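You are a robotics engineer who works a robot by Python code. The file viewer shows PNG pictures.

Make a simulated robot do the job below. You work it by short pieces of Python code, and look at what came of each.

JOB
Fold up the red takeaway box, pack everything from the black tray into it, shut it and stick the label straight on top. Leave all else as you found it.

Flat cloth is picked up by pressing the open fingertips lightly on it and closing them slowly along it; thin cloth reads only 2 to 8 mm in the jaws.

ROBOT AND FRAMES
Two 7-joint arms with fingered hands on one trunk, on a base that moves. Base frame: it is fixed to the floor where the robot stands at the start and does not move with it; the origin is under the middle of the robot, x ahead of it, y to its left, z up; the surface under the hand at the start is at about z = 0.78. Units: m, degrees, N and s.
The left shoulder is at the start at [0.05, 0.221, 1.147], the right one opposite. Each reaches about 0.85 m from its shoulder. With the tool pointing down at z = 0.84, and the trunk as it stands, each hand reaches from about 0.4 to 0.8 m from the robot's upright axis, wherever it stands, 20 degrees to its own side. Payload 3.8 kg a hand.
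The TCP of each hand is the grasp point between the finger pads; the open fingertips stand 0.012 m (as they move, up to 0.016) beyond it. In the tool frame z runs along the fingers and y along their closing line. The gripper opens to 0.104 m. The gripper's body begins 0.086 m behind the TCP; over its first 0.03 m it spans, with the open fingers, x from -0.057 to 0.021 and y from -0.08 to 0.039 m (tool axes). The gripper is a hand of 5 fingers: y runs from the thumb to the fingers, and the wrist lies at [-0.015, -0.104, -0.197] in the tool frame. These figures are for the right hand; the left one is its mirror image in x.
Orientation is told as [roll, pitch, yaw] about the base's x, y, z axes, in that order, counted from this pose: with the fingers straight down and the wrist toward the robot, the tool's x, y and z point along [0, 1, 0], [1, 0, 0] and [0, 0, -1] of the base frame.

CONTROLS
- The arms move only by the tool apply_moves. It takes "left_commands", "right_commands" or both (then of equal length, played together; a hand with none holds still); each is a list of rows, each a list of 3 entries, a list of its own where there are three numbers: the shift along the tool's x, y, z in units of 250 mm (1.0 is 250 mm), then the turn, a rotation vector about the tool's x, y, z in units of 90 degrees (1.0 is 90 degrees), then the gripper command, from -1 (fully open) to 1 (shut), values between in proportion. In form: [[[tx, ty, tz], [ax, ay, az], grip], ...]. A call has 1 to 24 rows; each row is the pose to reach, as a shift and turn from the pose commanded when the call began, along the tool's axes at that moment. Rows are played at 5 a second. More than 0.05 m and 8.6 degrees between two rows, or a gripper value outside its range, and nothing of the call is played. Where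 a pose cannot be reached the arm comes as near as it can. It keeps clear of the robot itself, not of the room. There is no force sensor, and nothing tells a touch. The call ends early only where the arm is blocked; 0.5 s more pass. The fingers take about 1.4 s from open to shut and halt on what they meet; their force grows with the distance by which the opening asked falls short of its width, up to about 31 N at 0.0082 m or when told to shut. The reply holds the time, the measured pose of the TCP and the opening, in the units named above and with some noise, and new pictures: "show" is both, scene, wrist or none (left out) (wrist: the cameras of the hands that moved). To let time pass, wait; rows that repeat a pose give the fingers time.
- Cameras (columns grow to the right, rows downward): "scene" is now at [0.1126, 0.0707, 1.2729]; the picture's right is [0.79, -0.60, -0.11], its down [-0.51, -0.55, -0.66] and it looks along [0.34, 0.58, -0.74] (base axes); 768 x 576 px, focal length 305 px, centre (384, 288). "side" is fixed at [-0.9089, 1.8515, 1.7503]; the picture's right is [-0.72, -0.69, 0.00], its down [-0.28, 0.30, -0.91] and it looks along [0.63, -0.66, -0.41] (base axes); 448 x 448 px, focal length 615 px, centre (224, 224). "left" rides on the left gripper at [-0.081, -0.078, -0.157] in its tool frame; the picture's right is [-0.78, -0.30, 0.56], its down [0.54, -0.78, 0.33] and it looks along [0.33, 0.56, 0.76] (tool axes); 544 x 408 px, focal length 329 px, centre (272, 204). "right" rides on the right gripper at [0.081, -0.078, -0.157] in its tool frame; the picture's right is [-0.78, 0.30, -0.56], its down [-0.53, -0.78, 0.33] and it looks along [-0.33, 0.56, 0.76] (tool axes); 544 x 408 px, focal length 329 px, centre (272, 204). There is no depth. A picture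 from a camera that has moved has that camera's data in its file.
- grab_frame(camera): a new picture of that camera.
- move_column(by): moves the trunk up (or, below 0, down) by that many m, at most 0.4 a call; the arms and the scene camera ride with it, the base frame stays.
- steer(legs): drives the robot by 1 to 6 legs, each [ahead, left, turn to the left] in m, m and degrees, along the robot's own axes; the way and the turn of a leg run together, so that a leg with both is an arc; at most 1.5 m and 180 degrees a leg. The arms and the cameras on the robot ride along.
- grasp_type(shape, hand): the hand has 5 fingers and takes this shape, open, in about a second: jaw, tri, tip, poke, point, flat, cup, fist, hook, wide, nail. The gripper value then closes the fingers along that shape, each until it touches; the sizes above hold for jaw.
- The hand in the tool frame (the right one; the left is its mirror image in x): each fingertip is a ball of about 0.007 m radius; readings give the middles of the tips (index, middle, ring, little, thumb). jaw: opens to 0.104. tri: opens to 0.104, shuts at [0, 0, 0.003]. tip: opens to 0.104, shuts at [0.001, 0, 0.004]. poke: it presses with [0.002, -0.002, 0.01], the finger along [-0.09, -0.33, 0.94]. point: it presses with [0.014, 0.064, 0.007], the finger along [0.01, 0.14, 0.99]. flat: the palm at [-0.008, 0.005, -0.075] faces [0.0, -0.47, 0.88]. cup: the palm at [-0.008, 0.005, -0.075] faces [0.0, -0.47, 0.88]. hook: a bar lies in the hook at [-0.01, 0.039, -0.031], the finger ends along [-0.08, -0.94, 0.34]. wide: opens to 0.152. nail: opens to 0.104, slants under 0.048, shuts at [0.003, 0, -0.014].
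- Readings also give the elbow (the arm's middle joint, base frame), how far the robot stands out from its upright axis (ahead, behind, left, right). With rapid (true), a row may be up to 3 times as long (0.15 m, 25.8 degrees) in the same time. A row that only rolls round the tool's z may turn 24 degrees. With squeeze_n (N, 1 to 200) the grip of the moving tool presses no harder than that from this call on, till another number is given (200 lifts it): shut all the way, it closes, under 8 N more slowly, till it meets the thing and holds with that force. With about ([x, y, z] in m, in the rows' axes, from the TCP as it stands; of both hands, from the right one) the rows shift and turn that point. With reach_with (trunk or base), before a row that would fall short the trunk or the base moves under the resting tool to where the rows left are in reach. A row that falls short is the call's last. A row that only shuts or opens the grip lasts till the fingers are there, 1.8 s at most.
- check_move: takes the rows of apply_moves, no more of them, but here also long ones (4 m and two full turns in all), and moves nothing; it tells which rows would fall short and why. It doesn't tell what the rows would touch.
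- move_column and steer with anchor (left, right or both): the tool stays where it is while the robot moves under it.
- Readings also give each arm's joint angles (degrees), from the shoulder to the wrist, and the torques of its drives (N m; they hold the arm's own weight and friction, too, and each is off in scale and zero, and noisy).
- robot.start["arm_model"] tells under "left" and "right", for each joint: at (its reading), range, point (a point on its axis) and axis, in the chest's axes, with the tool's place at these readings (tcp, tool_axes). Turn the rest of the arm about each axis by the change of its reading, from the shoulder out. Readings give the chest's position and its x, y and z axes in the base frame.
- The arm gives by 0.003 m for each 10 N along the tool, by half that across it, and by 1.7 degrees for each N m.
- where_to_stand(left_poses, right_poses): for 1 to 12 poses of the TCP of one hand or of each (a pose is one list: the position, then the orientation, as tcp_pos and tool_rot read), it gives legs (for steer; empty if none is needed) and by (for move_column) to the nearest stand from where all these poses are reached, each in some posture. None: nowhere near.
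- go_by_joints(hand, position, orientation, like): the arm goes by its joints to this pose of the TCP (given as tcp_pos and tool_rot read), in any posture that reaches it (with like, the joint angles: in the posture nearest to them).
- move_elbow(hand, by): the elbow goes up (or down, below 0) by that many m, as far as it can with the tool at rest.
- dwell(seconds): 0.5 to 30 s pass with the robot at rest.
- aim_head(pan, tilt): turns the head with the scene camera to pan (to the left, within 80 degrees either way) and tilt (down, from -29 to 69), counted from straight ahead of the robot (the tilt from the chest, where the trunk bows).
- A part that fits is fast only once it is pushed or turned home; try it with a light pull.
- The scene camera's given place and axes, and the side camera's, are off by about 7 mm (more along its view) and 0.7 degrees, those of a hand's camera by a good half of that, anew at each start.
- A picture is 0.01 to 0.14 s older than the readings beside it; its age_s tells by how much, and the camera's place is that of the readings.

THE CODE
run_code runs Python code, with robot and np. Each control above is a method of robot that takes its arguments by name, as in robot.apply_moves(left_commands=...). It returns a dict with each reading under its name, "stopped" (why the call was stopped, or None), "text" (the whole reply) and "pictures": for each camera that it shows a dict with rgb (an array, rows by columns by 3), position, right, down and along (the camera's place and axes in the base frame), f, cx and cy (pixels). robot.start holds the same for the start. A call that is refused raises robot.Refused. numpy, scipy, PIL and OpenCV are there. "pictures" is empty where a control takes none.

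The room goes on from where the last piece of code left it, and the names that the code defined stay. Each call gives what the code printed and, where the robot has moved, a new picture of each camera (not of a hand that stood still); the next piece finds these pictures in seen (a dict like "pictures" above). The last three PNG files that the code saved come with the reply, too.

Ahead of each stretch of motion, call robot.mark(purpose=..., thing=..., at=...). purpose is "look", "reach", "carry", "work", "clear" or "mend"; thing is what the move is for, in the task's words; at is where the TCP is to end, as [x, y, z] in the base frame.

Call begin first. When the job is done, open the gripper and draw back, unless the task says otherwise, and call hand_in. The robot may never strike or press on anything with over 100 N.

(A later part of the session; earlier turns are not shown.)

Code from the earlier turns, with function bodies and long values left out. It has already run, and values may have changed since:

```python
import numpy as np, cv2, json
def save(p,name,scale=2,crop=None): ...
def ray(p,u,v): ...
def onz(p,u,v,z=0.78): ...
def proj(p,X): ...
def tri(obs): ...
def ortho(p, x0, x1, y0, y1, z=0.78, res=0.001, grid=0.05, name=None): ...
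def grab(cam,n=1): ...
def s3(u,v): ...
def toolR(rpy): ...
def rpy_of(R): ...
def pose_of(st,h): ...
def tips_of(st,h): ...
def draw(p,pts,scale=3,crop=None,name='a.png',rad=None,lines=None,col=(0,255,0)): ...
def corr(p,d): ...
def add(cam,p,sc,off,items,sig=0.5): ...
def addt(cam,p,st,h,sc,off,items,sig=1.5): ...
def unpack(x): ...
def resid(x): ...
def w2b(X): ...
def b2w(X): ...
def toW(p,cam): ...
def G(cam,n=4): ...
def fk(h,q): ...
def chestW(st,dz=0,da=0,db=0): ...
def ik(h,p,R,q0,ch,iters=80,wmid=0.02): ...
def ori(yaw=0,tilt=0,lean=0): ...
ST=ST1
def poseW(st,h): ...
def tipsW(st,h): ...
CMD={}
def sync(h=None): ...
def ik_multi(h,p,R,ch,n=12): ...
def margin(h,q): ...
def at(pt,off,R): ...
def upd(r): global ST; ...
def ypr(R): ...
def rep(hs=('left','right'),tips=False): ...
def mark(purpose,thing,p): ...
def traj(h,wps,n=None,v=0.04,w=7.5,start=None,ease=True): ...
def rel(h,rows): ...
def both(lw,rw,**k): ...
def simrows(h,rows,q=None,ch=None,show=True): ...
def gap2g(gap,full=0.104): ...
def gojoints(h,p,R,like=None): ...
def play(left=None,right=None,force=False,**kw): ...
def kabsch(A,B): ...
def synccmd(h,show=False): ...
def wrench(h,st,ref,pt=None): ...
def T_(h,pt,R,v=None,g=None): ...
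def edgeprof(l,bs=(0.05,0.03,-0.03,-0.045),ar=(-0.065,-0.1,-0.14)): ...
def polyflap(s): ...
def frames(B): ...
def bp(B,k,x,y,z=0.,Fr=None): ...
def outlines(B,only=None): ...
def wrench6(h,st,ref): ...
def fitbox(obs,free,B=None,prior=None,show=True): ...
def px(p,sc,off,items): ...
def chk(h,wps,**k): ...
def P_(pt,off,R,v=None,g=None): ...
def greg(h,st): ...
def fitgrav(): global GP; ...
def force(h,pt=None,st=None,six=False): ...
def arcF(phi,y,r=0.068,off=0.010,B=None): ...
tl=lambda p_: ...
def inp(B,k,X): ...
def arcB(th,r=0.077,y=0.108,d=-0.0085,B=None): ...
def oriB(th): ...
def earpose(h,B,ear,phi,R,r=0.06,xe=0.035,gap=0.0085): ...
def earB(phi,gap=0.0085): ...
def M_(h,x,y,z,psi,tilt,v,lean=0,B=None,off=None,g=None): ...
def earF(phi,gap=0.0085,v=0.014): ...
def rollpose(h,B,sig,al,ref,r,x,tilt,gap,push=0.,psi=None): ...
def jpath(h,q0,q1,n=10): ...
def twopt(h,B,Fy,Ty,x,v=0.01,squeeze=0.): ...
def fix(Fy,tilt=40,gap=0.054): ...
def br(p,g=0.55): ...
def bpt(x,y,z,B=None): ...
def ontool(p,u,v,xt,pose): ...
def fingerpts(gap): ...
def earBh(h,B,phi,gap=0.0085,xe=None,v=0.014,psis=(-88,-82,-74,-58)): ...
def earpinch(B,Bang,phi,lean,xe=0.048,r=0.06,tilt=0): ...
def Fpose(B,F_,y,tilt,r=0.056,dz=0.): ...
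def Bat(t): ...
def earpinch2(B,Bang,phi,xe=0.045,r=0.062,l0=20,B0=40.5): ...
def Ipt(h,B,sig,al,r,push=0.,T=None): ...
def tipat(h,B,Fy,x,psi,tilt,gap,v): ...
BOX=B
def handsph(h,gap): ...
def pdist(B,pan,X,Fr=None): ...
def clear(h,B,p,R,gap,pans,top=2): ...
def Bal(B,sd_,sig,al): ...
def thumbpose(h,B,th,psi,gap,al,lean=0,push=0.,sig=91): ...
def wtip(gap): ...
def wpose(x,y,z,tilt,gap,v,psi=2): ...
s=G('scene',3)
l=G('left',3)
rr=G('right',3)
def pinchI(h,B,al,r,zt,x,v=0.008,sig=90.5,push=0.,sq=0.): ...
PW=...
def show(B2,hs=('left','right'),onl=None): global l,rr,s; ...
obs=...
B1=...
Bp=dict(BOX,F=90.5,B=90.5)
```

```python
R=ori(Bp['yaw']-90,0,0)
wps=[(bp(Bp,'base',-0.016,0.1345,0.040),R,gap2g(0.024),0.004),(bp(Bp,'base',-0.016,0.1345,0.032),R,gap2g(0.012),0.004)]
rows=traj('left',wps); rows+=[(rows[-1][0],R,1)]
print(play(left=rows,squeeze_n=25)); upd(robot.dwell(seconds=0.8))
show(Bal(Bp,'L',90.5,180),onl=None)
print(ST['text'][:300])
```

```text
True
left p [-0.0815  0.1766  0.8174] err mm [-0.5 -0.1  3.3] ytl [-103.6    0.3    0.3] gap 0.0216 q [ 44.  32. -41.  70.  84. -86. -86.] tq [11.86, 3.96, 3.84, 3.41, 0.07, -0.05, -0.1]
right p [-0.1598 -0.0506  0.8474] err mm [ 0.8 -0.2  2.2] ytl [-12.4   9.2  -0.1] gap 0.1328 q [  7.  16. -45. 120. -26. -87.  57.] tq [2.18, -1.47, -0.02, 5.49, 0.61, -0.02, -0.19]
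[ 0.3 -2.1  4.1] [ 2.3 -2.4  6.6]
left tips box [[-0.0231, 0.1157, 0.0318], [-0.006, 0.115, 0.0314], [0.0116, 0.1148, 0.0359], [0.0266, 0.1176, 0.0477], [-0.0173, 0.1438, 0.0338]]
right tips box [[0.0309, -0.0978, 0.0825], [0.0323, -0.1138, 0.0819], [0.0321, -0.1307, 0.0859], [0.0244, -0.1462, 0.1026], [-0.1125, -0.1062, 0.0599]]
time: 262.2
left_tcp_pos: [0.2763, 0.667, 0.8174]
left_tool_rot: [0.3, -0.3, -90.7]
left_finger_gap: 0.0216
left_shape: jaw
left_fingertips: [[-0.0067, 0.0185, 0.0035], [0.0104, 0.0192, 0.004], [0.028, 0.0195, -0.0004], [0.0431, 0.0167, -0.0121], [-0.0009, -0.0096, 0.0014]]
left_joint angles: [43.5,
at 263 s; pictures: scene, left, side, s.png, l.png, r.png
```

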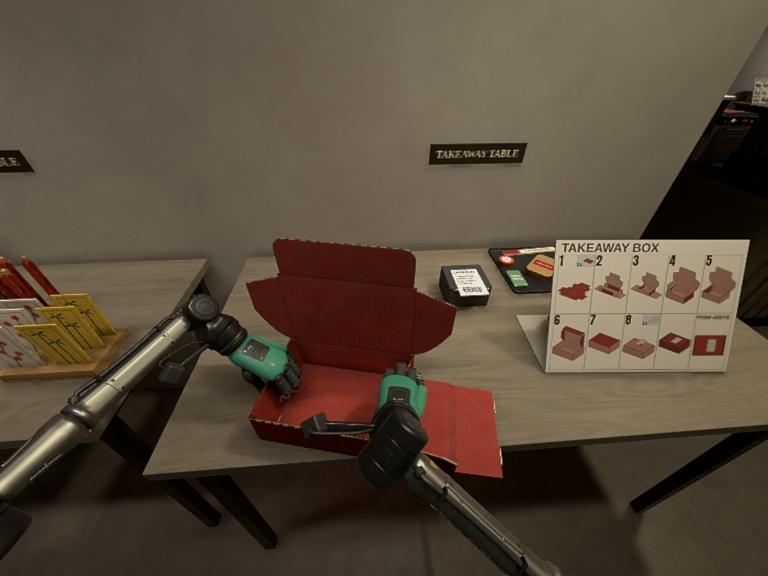

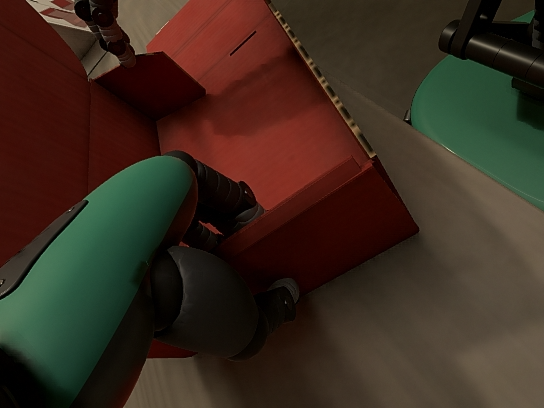

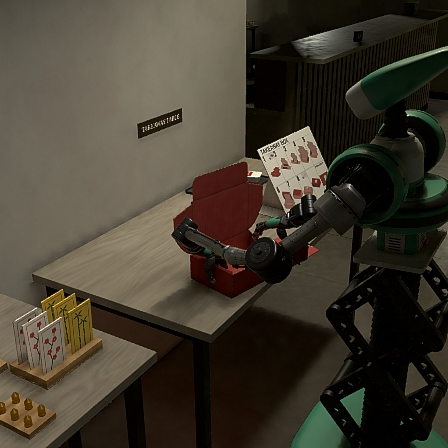

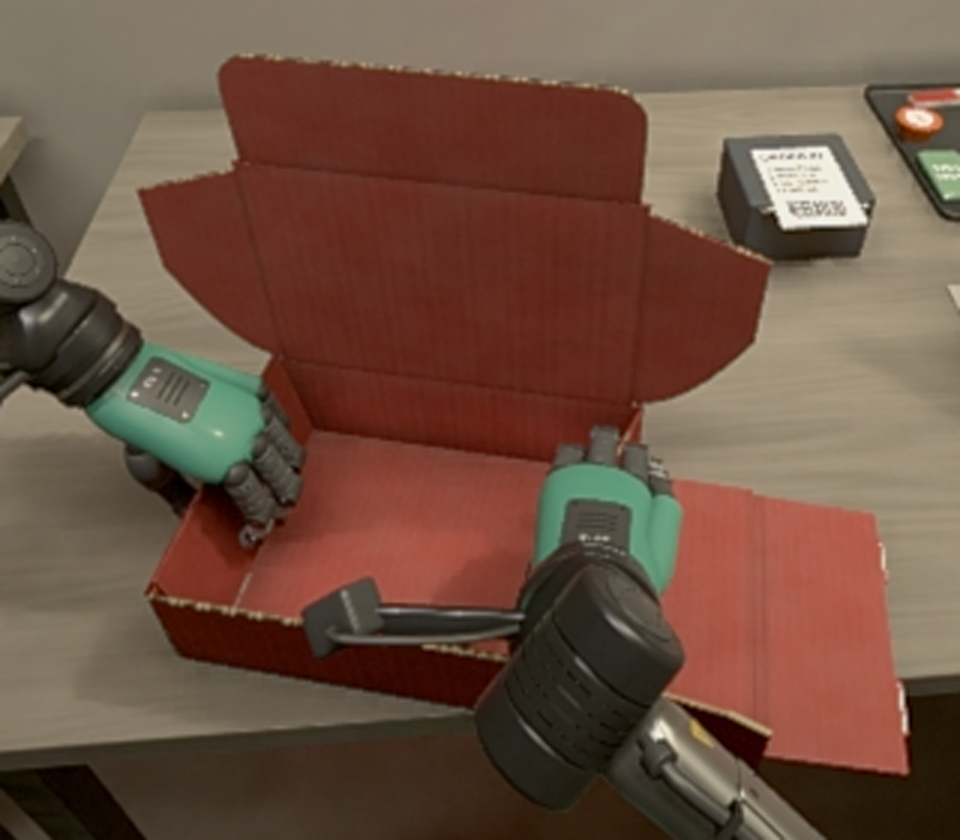

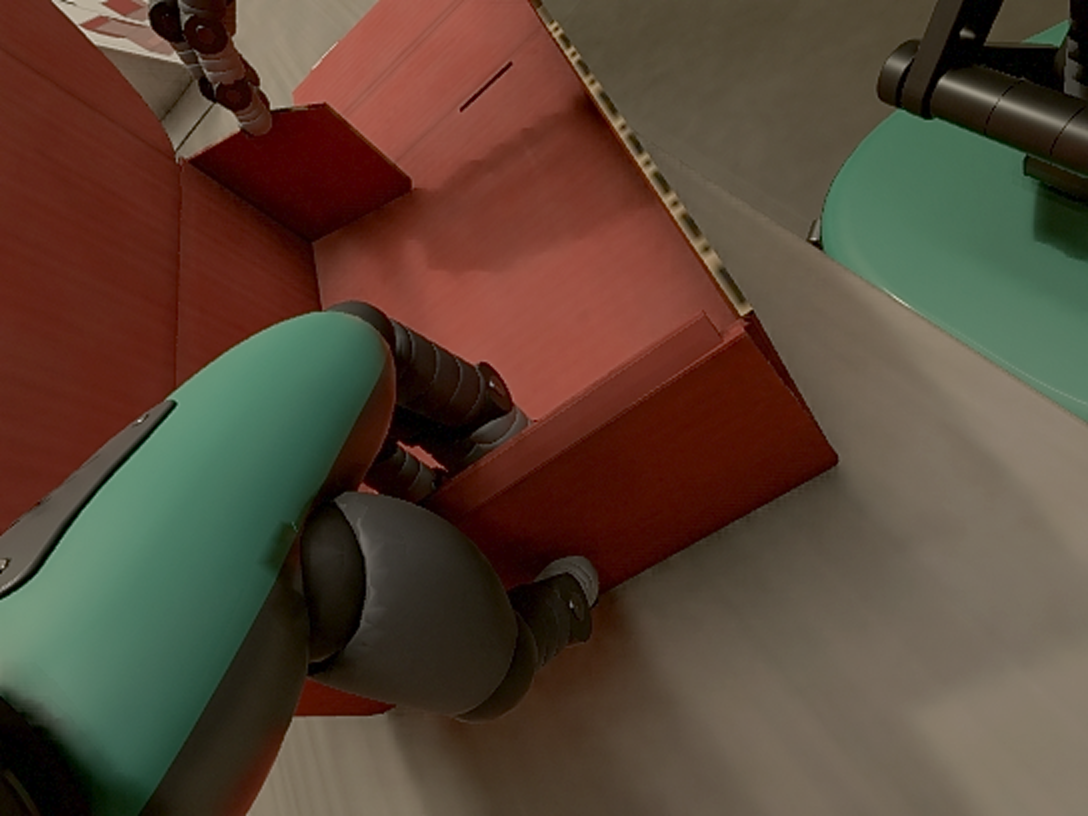

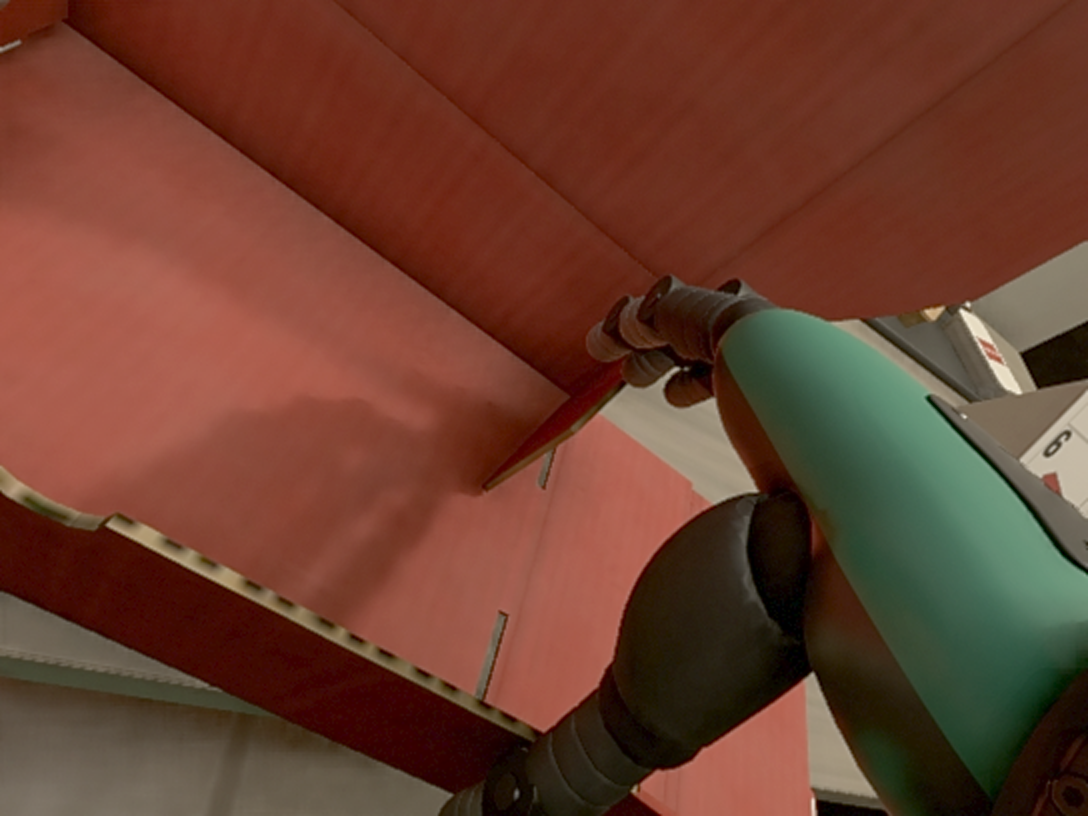

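```python
s=G('scene',8); rr=G('right',6); l=G('left',6)
B2=Bal(dict(Bp),'L',91,170)
save(br(s,0.6),'s.png',9,(240,330,345,440)); draw(br(rr,0.55),[],10,(0,0,80,60),'r.png',lines=outlines(B2,['IL','base'])); draw(br(l,0.55),[],7,(300,120,430,250),'l.png',lines=outlines(B2,['IL','TL','SL']))
```

```text
at 263 s; pictures: s.png, r.png, l.png
```

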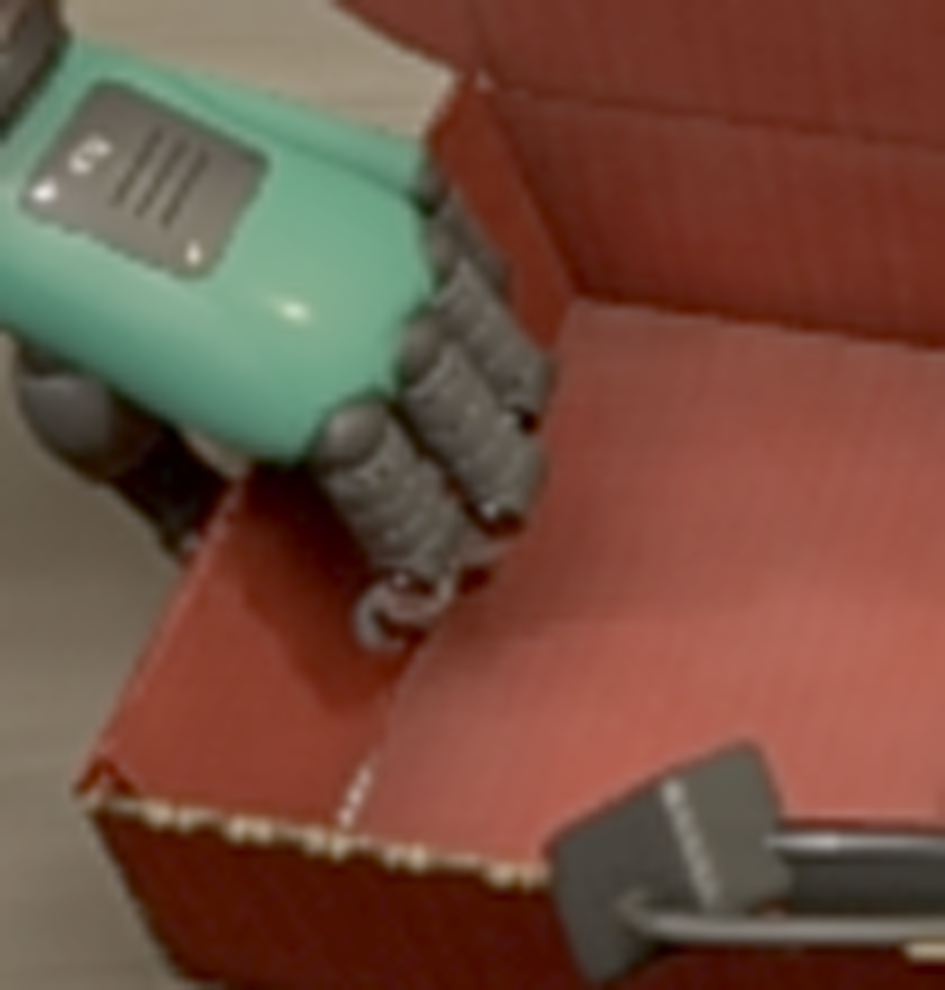

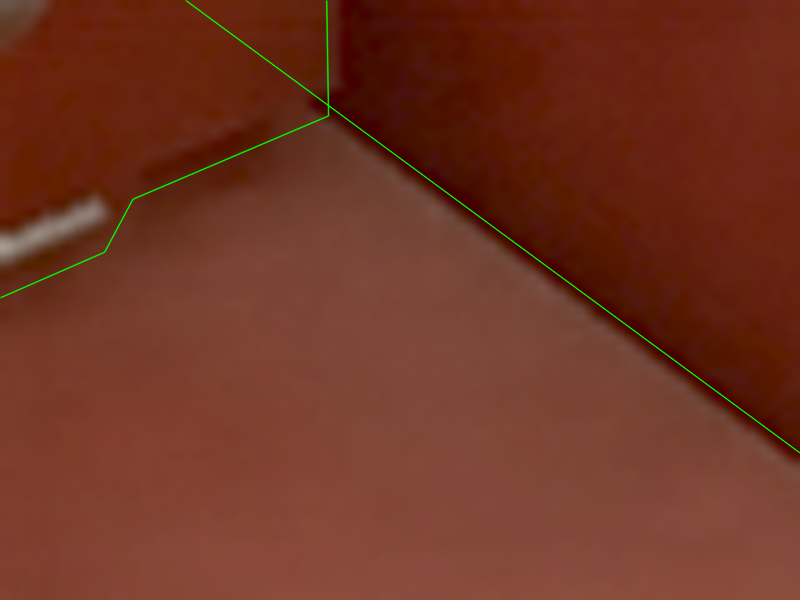

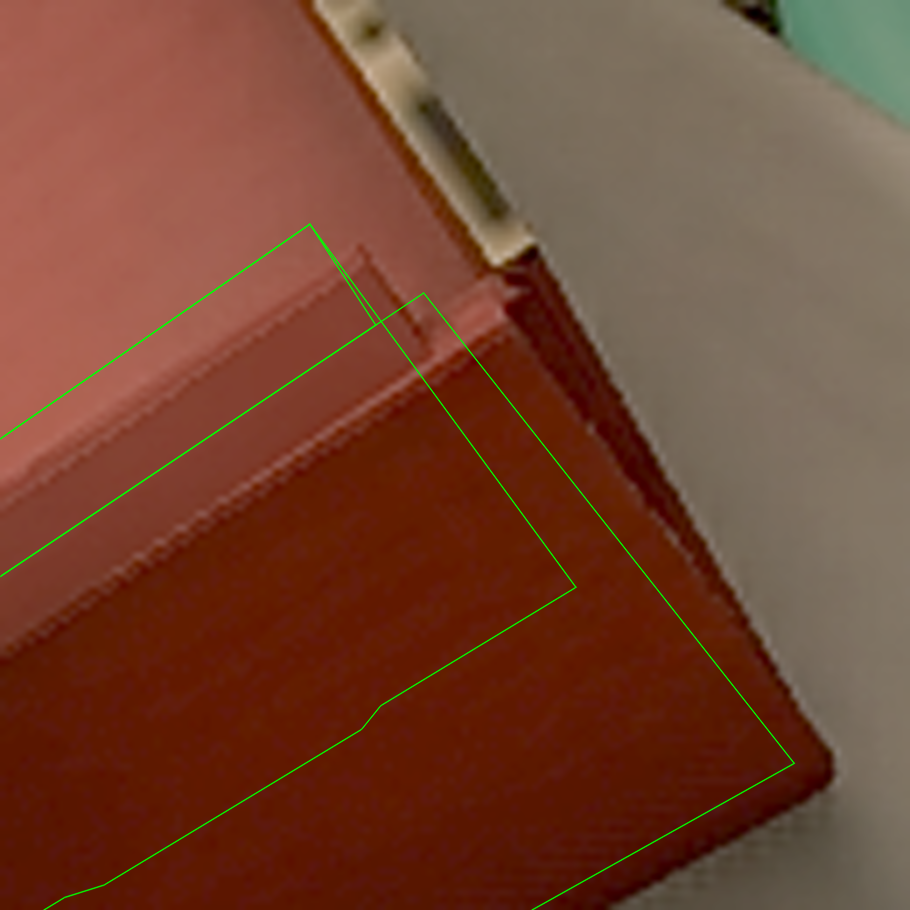

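```python
p0=bp(Bp,'base',-0.016,0.1325,0.034)
wps=[(p0,ori(Bp['yaw']-90,9,0),1,0.004)]
rows=traj('left',wps,w=3); rows+=[rows[-1]]*2
print(play(left=rows,squeeze_n=200))
show(Bal(Bp,'L',90.5,180),onl=None); print(ST['left_fingertips'])
save(br(s,0.6),'s.png',9,(240,330,345,440)); draw(br(rr,0.55),[],10,(0,0,80,60),'r.png')
```

```text
True
left p [-0.0816  0.177   0.8152] err mm [-0.1  2.2 -0.9] ytl [-103.9    8.4   -0.2] gap 0.0173 q [ 43.  31. -37.  64.  90. -88. -93.] tq [13.76, 0.75, 4.54, 5.31, 1.71, 0.28, 0.1]
right p [-0.1601 -0.0503  0.8477] err mm [0.5 0.  2.5] ytl [-12.3   9.2  -0.2] gap 0.1326 q [  7.  16. -45. 120. -26. -87.  57.] tq [1.93, -0.56, 0.27, 5.28, 0.42, -0.11, -0.14]
[ 0.2  3.5 -0.5] [ 1.5 -1.5  7. ]
left tips box [[-0.0239, 0.1166, 0.0312], [-0.0053, 0.1178, 0.0311], [0.0106, 0.1163, 0.0355], [0.0264, 0.1197, 0.0473], [-0.0179, 0.1424, 0.0317]]
right tips box [[0.0305, -0.0975, 0.0827], [0.0313, -0.114, 0.0814], [0.0317, -0.1304, 0.0863], [0.0266, -0.1462, 0.1053], [-0.1129, -0.1062, 0.0602]]
[[-0.0072, 0.0176, 0.0045], [0.0114, 0.0163, 0.0043], [0.0273, 0.0184, 0.0002], [0.0431, 0.0167, -0.0121], [-0.0013, -0.0079, 0.0002]]
at 264 s; pictures: scene, left, side, l.png, s.png, r.png
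```

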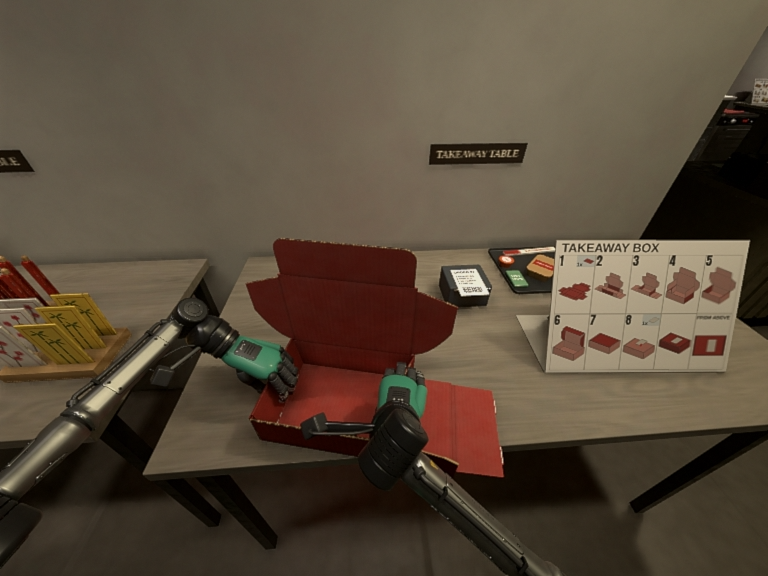

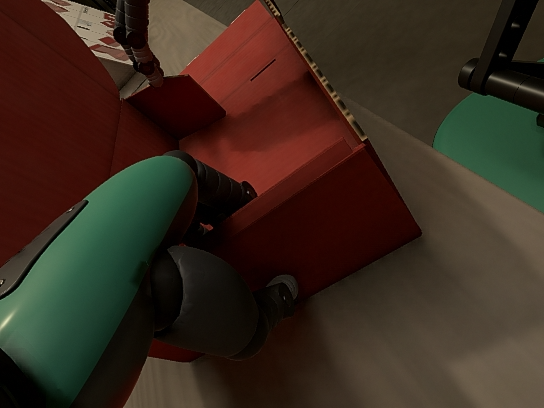

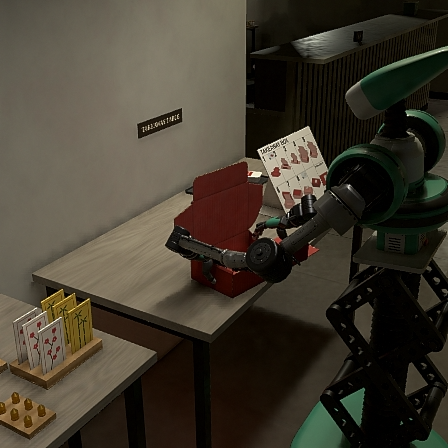

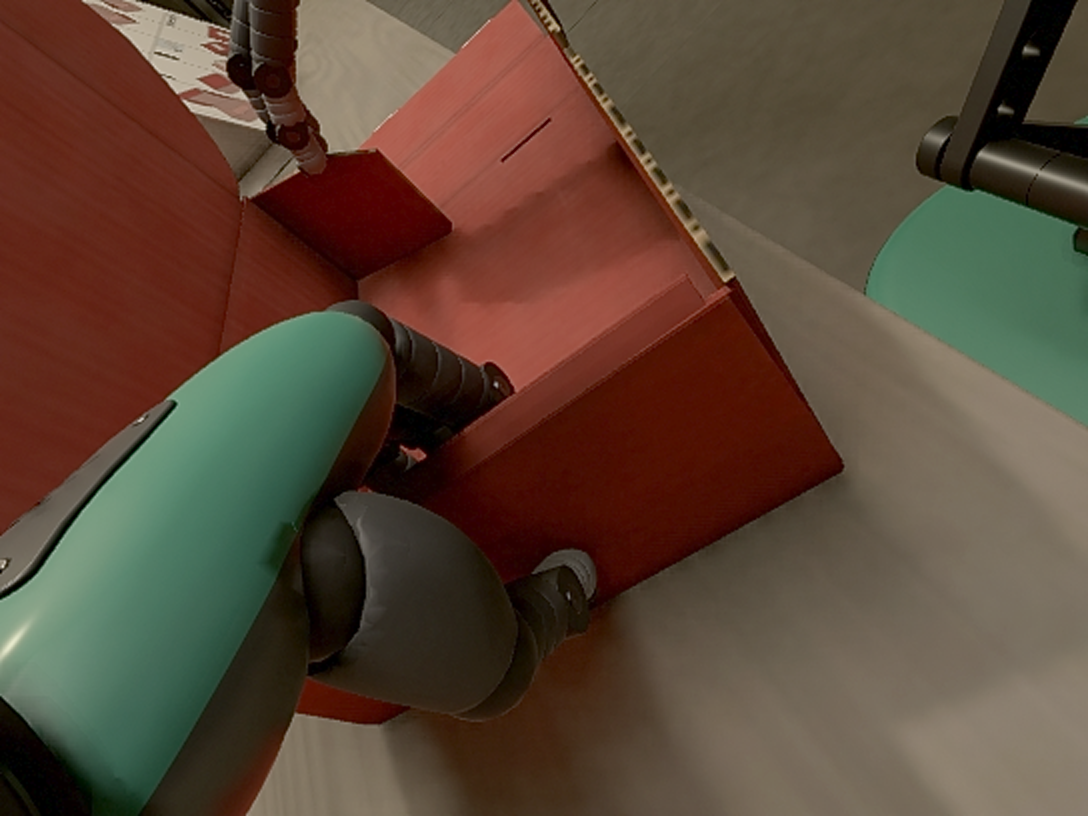

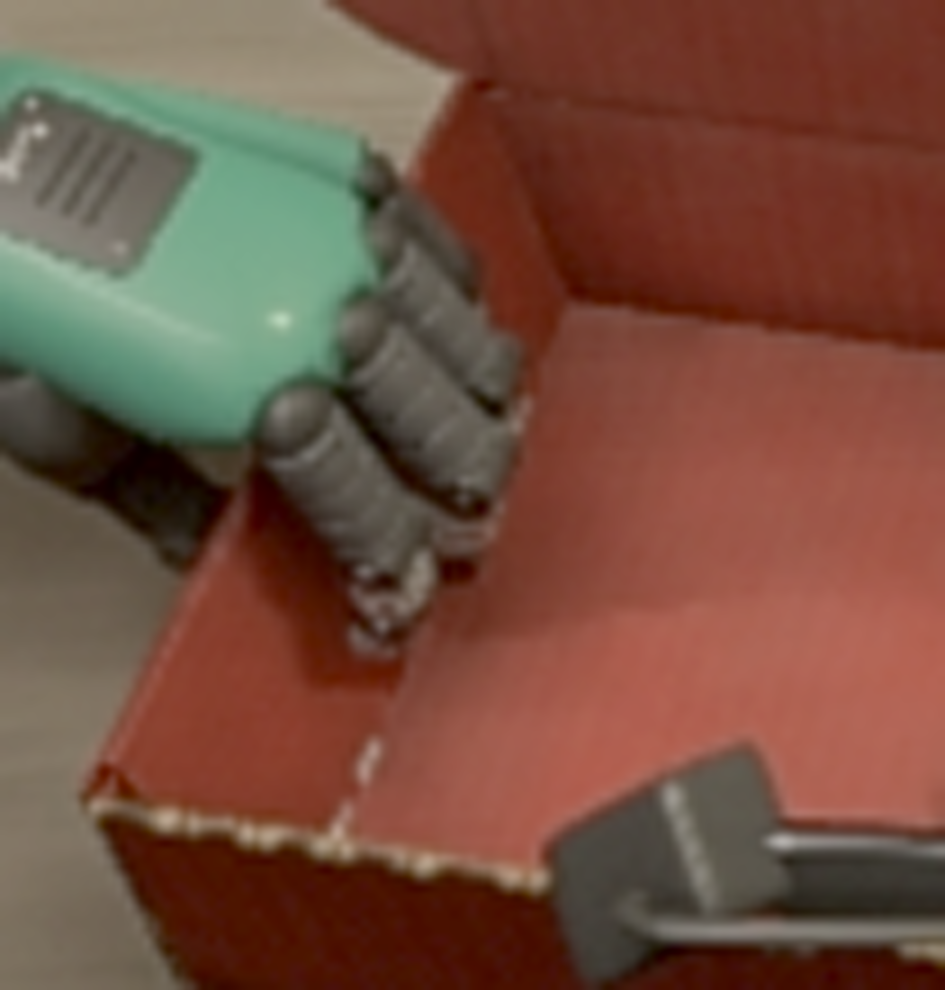

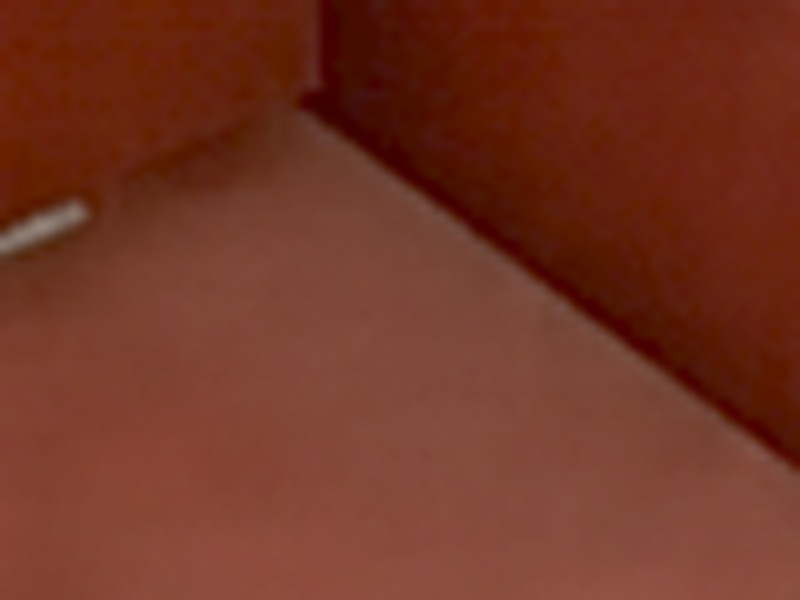

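```python
p0=bp(Bp,'base',-0.016,0.1345,0.026)
wps=[(p0,ori(Bp['yaw']-90,-4,0),1,0.003)]
rows=traj('left',wps,w=3); rows+=[rows[-1]]*2
print(play(left=rows))
show(Bal(Bp,'L',90.5,180),onl=None); print(ST['left_fingertips']); print([x for x in ST['text'].split('\n') if 'click' in x.lower() or 'sound' in x.lower() or 'hear' in x.lower()])
save(br(s,0.6),'s.png',9,(240,330,345,440)); draw(br(rr,0.55),[],10,(0,0,80,60),'r.png')
```

```text
True
left p [-0.0813  0.179   0.8123] err mm [-0.2  2.3  4.2] ytl [-103.7   -3.9    0.3] gap 0.0176 q [ 44.  32. -42.  72.  80. -85. -84.] tq [8.38, 0.47, 2.11, 3.35, 0.31, 1.18, -0.19]
right p [-0.1619 -0.0489  0.8485] err mm [-1.3  1.4  3.3] ytl [-12.3   9.1  -0.2] gap 0.1326 q [  7.  16. -45. 120. -26. -87.  57.] tq [2.38, -1.03, 0.51, 5.67, 0.43, 0.03, -0.14]
[-2.8  4.6 12.8] [ 1.5 -2.   6.3]
left tips box [[-0.0216, 0.1227, 0.0269], [-0.0055, 0.1216, 0.0264], [0.0105, 0.1213, 0.03], [0.0256, 0.1218, 0.0412], [-0.0179, 0.1438, 0.0313]]
right tips box [[0.0285, -0.0966, 0.0834], [0.0305, -0.1131, 0.0828], [0.0298, -0.1295, 0.087], [0.0246, -0.1454, 0.106], [-0.1149, -0.1053, 0.0612]]
[[-0.0048, 0.0141, 0.0023], [0.0113, 0.0153, 0.0028], [0.0273, 0.0153, -0.0007], [0.0424, 0.014, -0.0118], [-0.0011, -0.0072, -0.0007]]
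[]
at 266 s; pictures: scene, left, side, l.png, s.png, r.png
```

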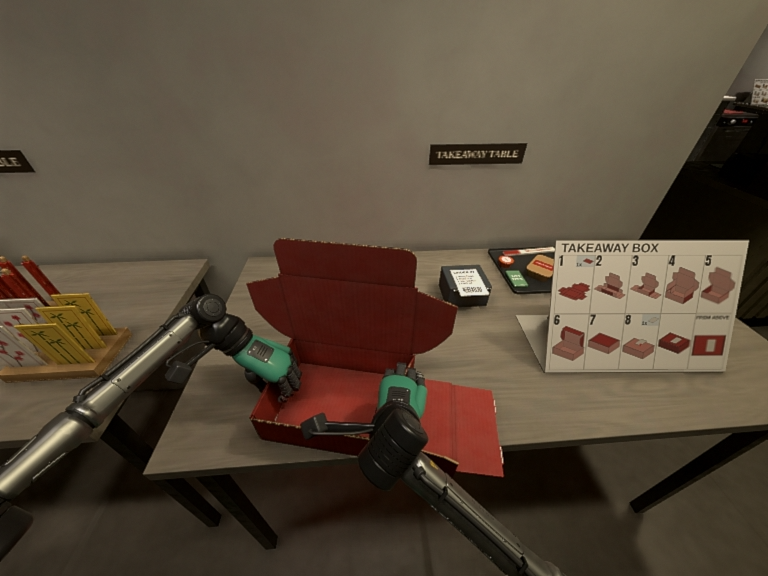

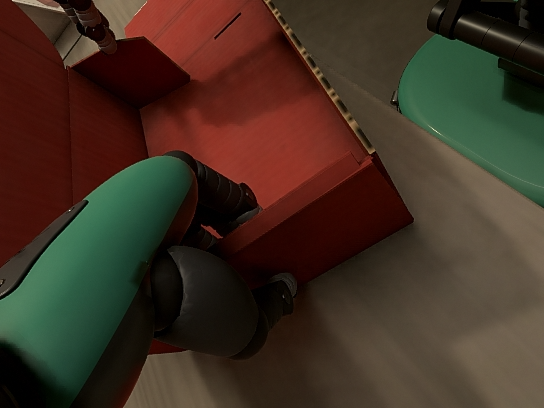

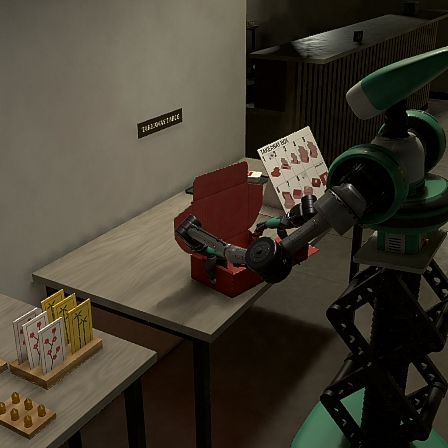

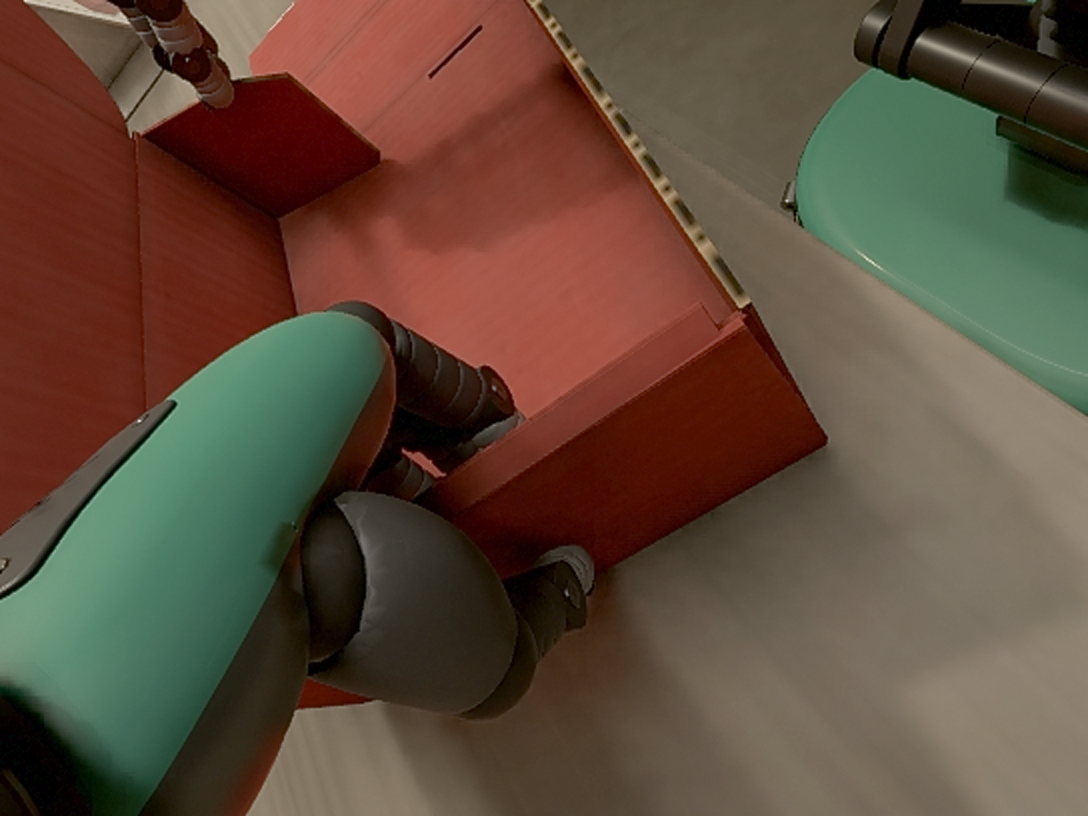

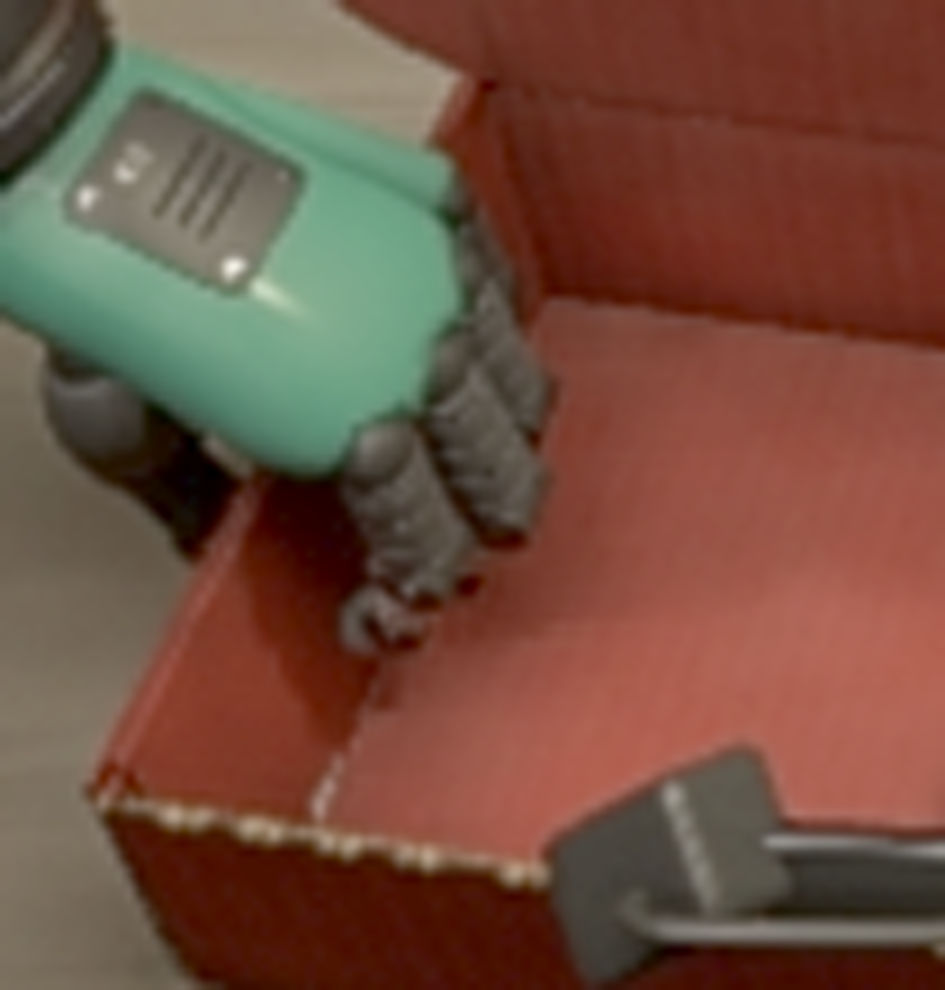

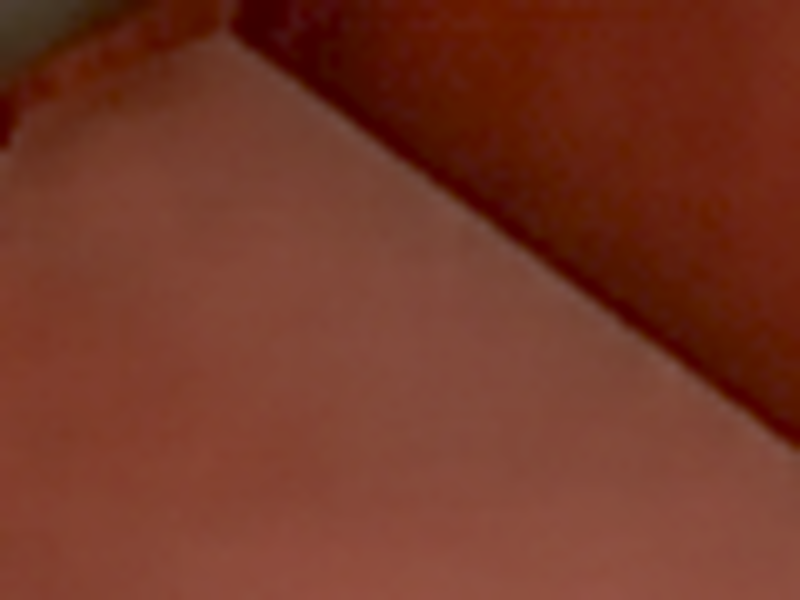

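```python
s=G('scene',12); l=G('left',8); sd=G('side',8)
save(br(s,0.6),'s.png',16,(245,385,305,435)); save(br(l,0.6),'l.png',14,(325,130,395,195)); save(br(sd,0.55),'sd.png',12,(180,235,260,305))
```

```text
at 266 s; pictures: s.png, l.png, sd.png
```

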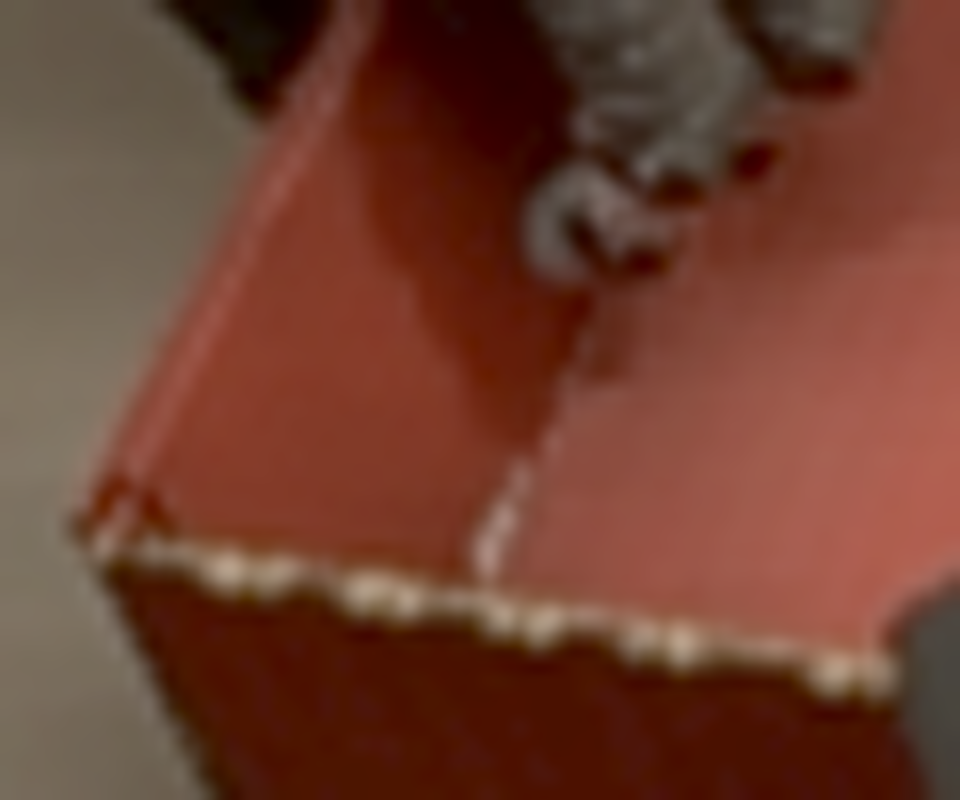

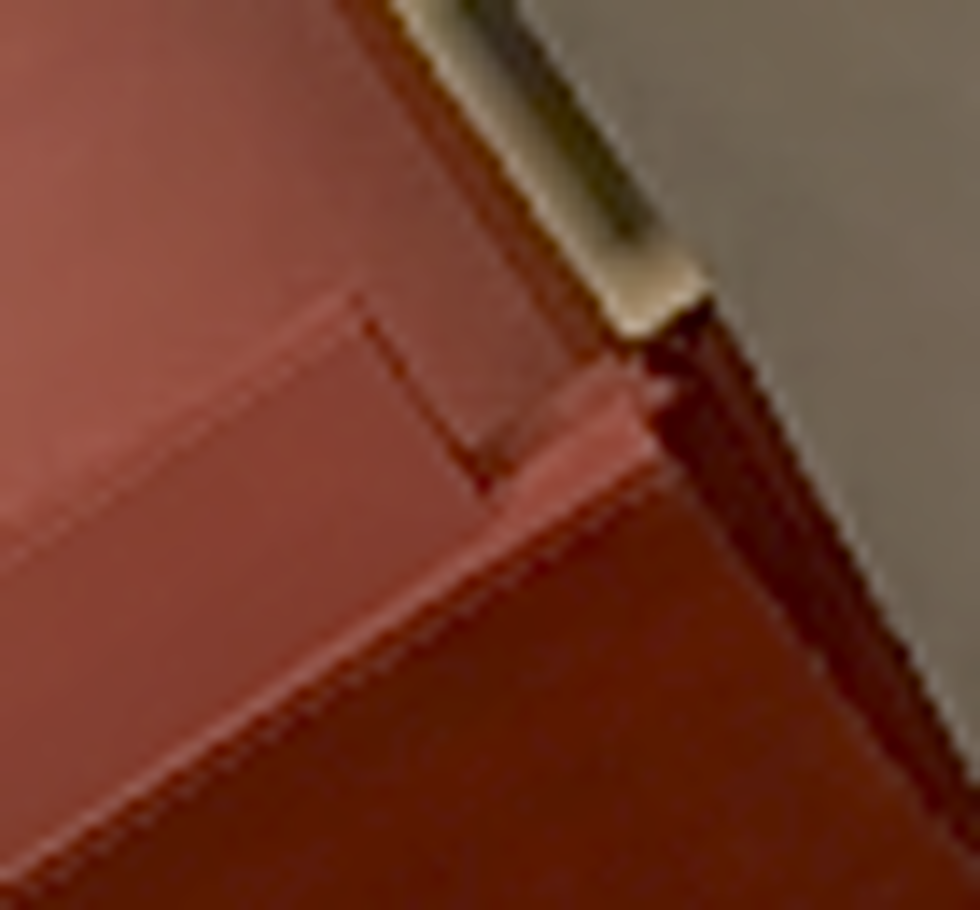

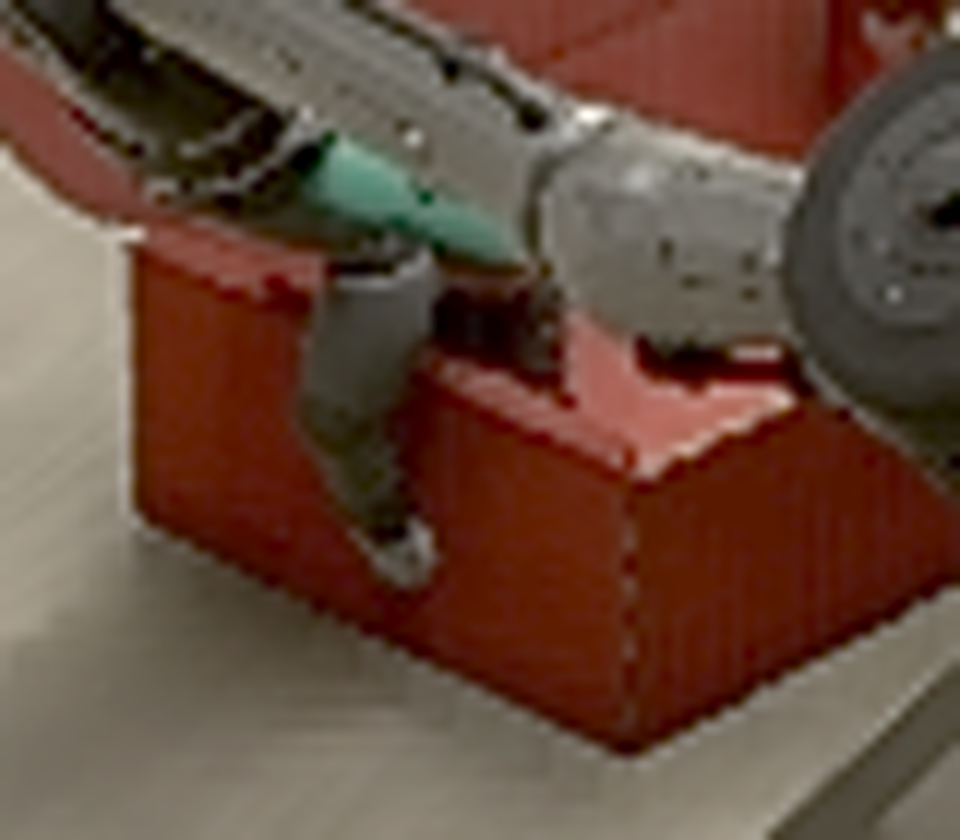

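```python
for ln in (25,-25):
    R=ori(Bp['yaw']-90,0,ln); print(ln,(frames(Bp)['base'][1].T@R@[0,0,-0.1]).round(3))
ln=[x for x in (1,-1) if (frames(Bp)['base'][1].T@ori(Bp['yaw']-90,0,25*x)@[0,0,-0.1])[0]<0][0]
p0=bp(Bp,'base',-0.016,0.1355,0.024)
wps=[(bp(Bp,'base',-0.016,0.1355,0.027),ori(Bp['yaw']-90,0,12*ln),1,0.003),(p0,ori(Bp['yaw']-90,2,27*ln),1,0.003)]
rows=traj('left',wps,w=4); rows=[(CMD['left'][0],CMD['left'][1],1)]+rows; simrows('left',rows)
print(play(left=rows,squeeze_n=9))
show(Bal(Bp,'L',90.5,180),onl=None); print(ST['left_fingertips'])
save(br(s,0.6),'s.png',9,(240,330,345,440))
```

```text
25 [-0.042 -0.     0.091]
-25 [0.042 0.    0.091]
left 9 rows worst [0.    0.002] margin 31 q [  28.   45.  -37.   89.   90.  -59. -102.] elbow [-0.43  0.42  1.03]
True
left p [-0.0825  0.1781  0.8082] err mm [-1.7  0.3  2.1] ytl [-103.5    1.9   27. ] gap 0.0143 q [  24.   43.  -32.   90.   86.  -62. -102.] tq [8.53, 5.28, 4.72, 3.22, 0.11, 0.41, -0.14]
right p [-0.1618 -0.0491  0.8485] err mm [-1.2  1.2  3.3] ytl [-12.3   9.1  -0.1] gap 0.1326 q [  7.  16. -45. 120. -26. -87.  57.] tq [2.61, -0.71, 0.99, 5.68, 0.19, 0.0, -0.11]
[-1.8 -0.9  5.1] [ 0.8 -1.2  6.1]
left tips box [[-0.0213, 0.1219, 0.0206], [-0.0069, 0.1213, 0.0293], [0.0063, 0.1204, 0.0383], [0.0145, 0.1219, 0.0562], [-0.0168, 0.1443, 0.0242]]
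right tips box [[0.0286, -0.0968, 0.0834], [0.0304, -0.1131, 0.083], [0.0299, -0.1296, 0.0869], [0.0248, -0.1455, 0.1059], [-0.1148, -0.1054, 0.0612]]
[[-0.0057, 0.0134, 0.0037], [0.0111, 0.0141, 0.0025], [0.0269, 0.0151, 0.0005], [0.0424, 0.014, -0.0118], [0.0, -0.0089, 0.0018]]
at 268 s; pictures: scene, left, side, l.png, r.png, s.png
```

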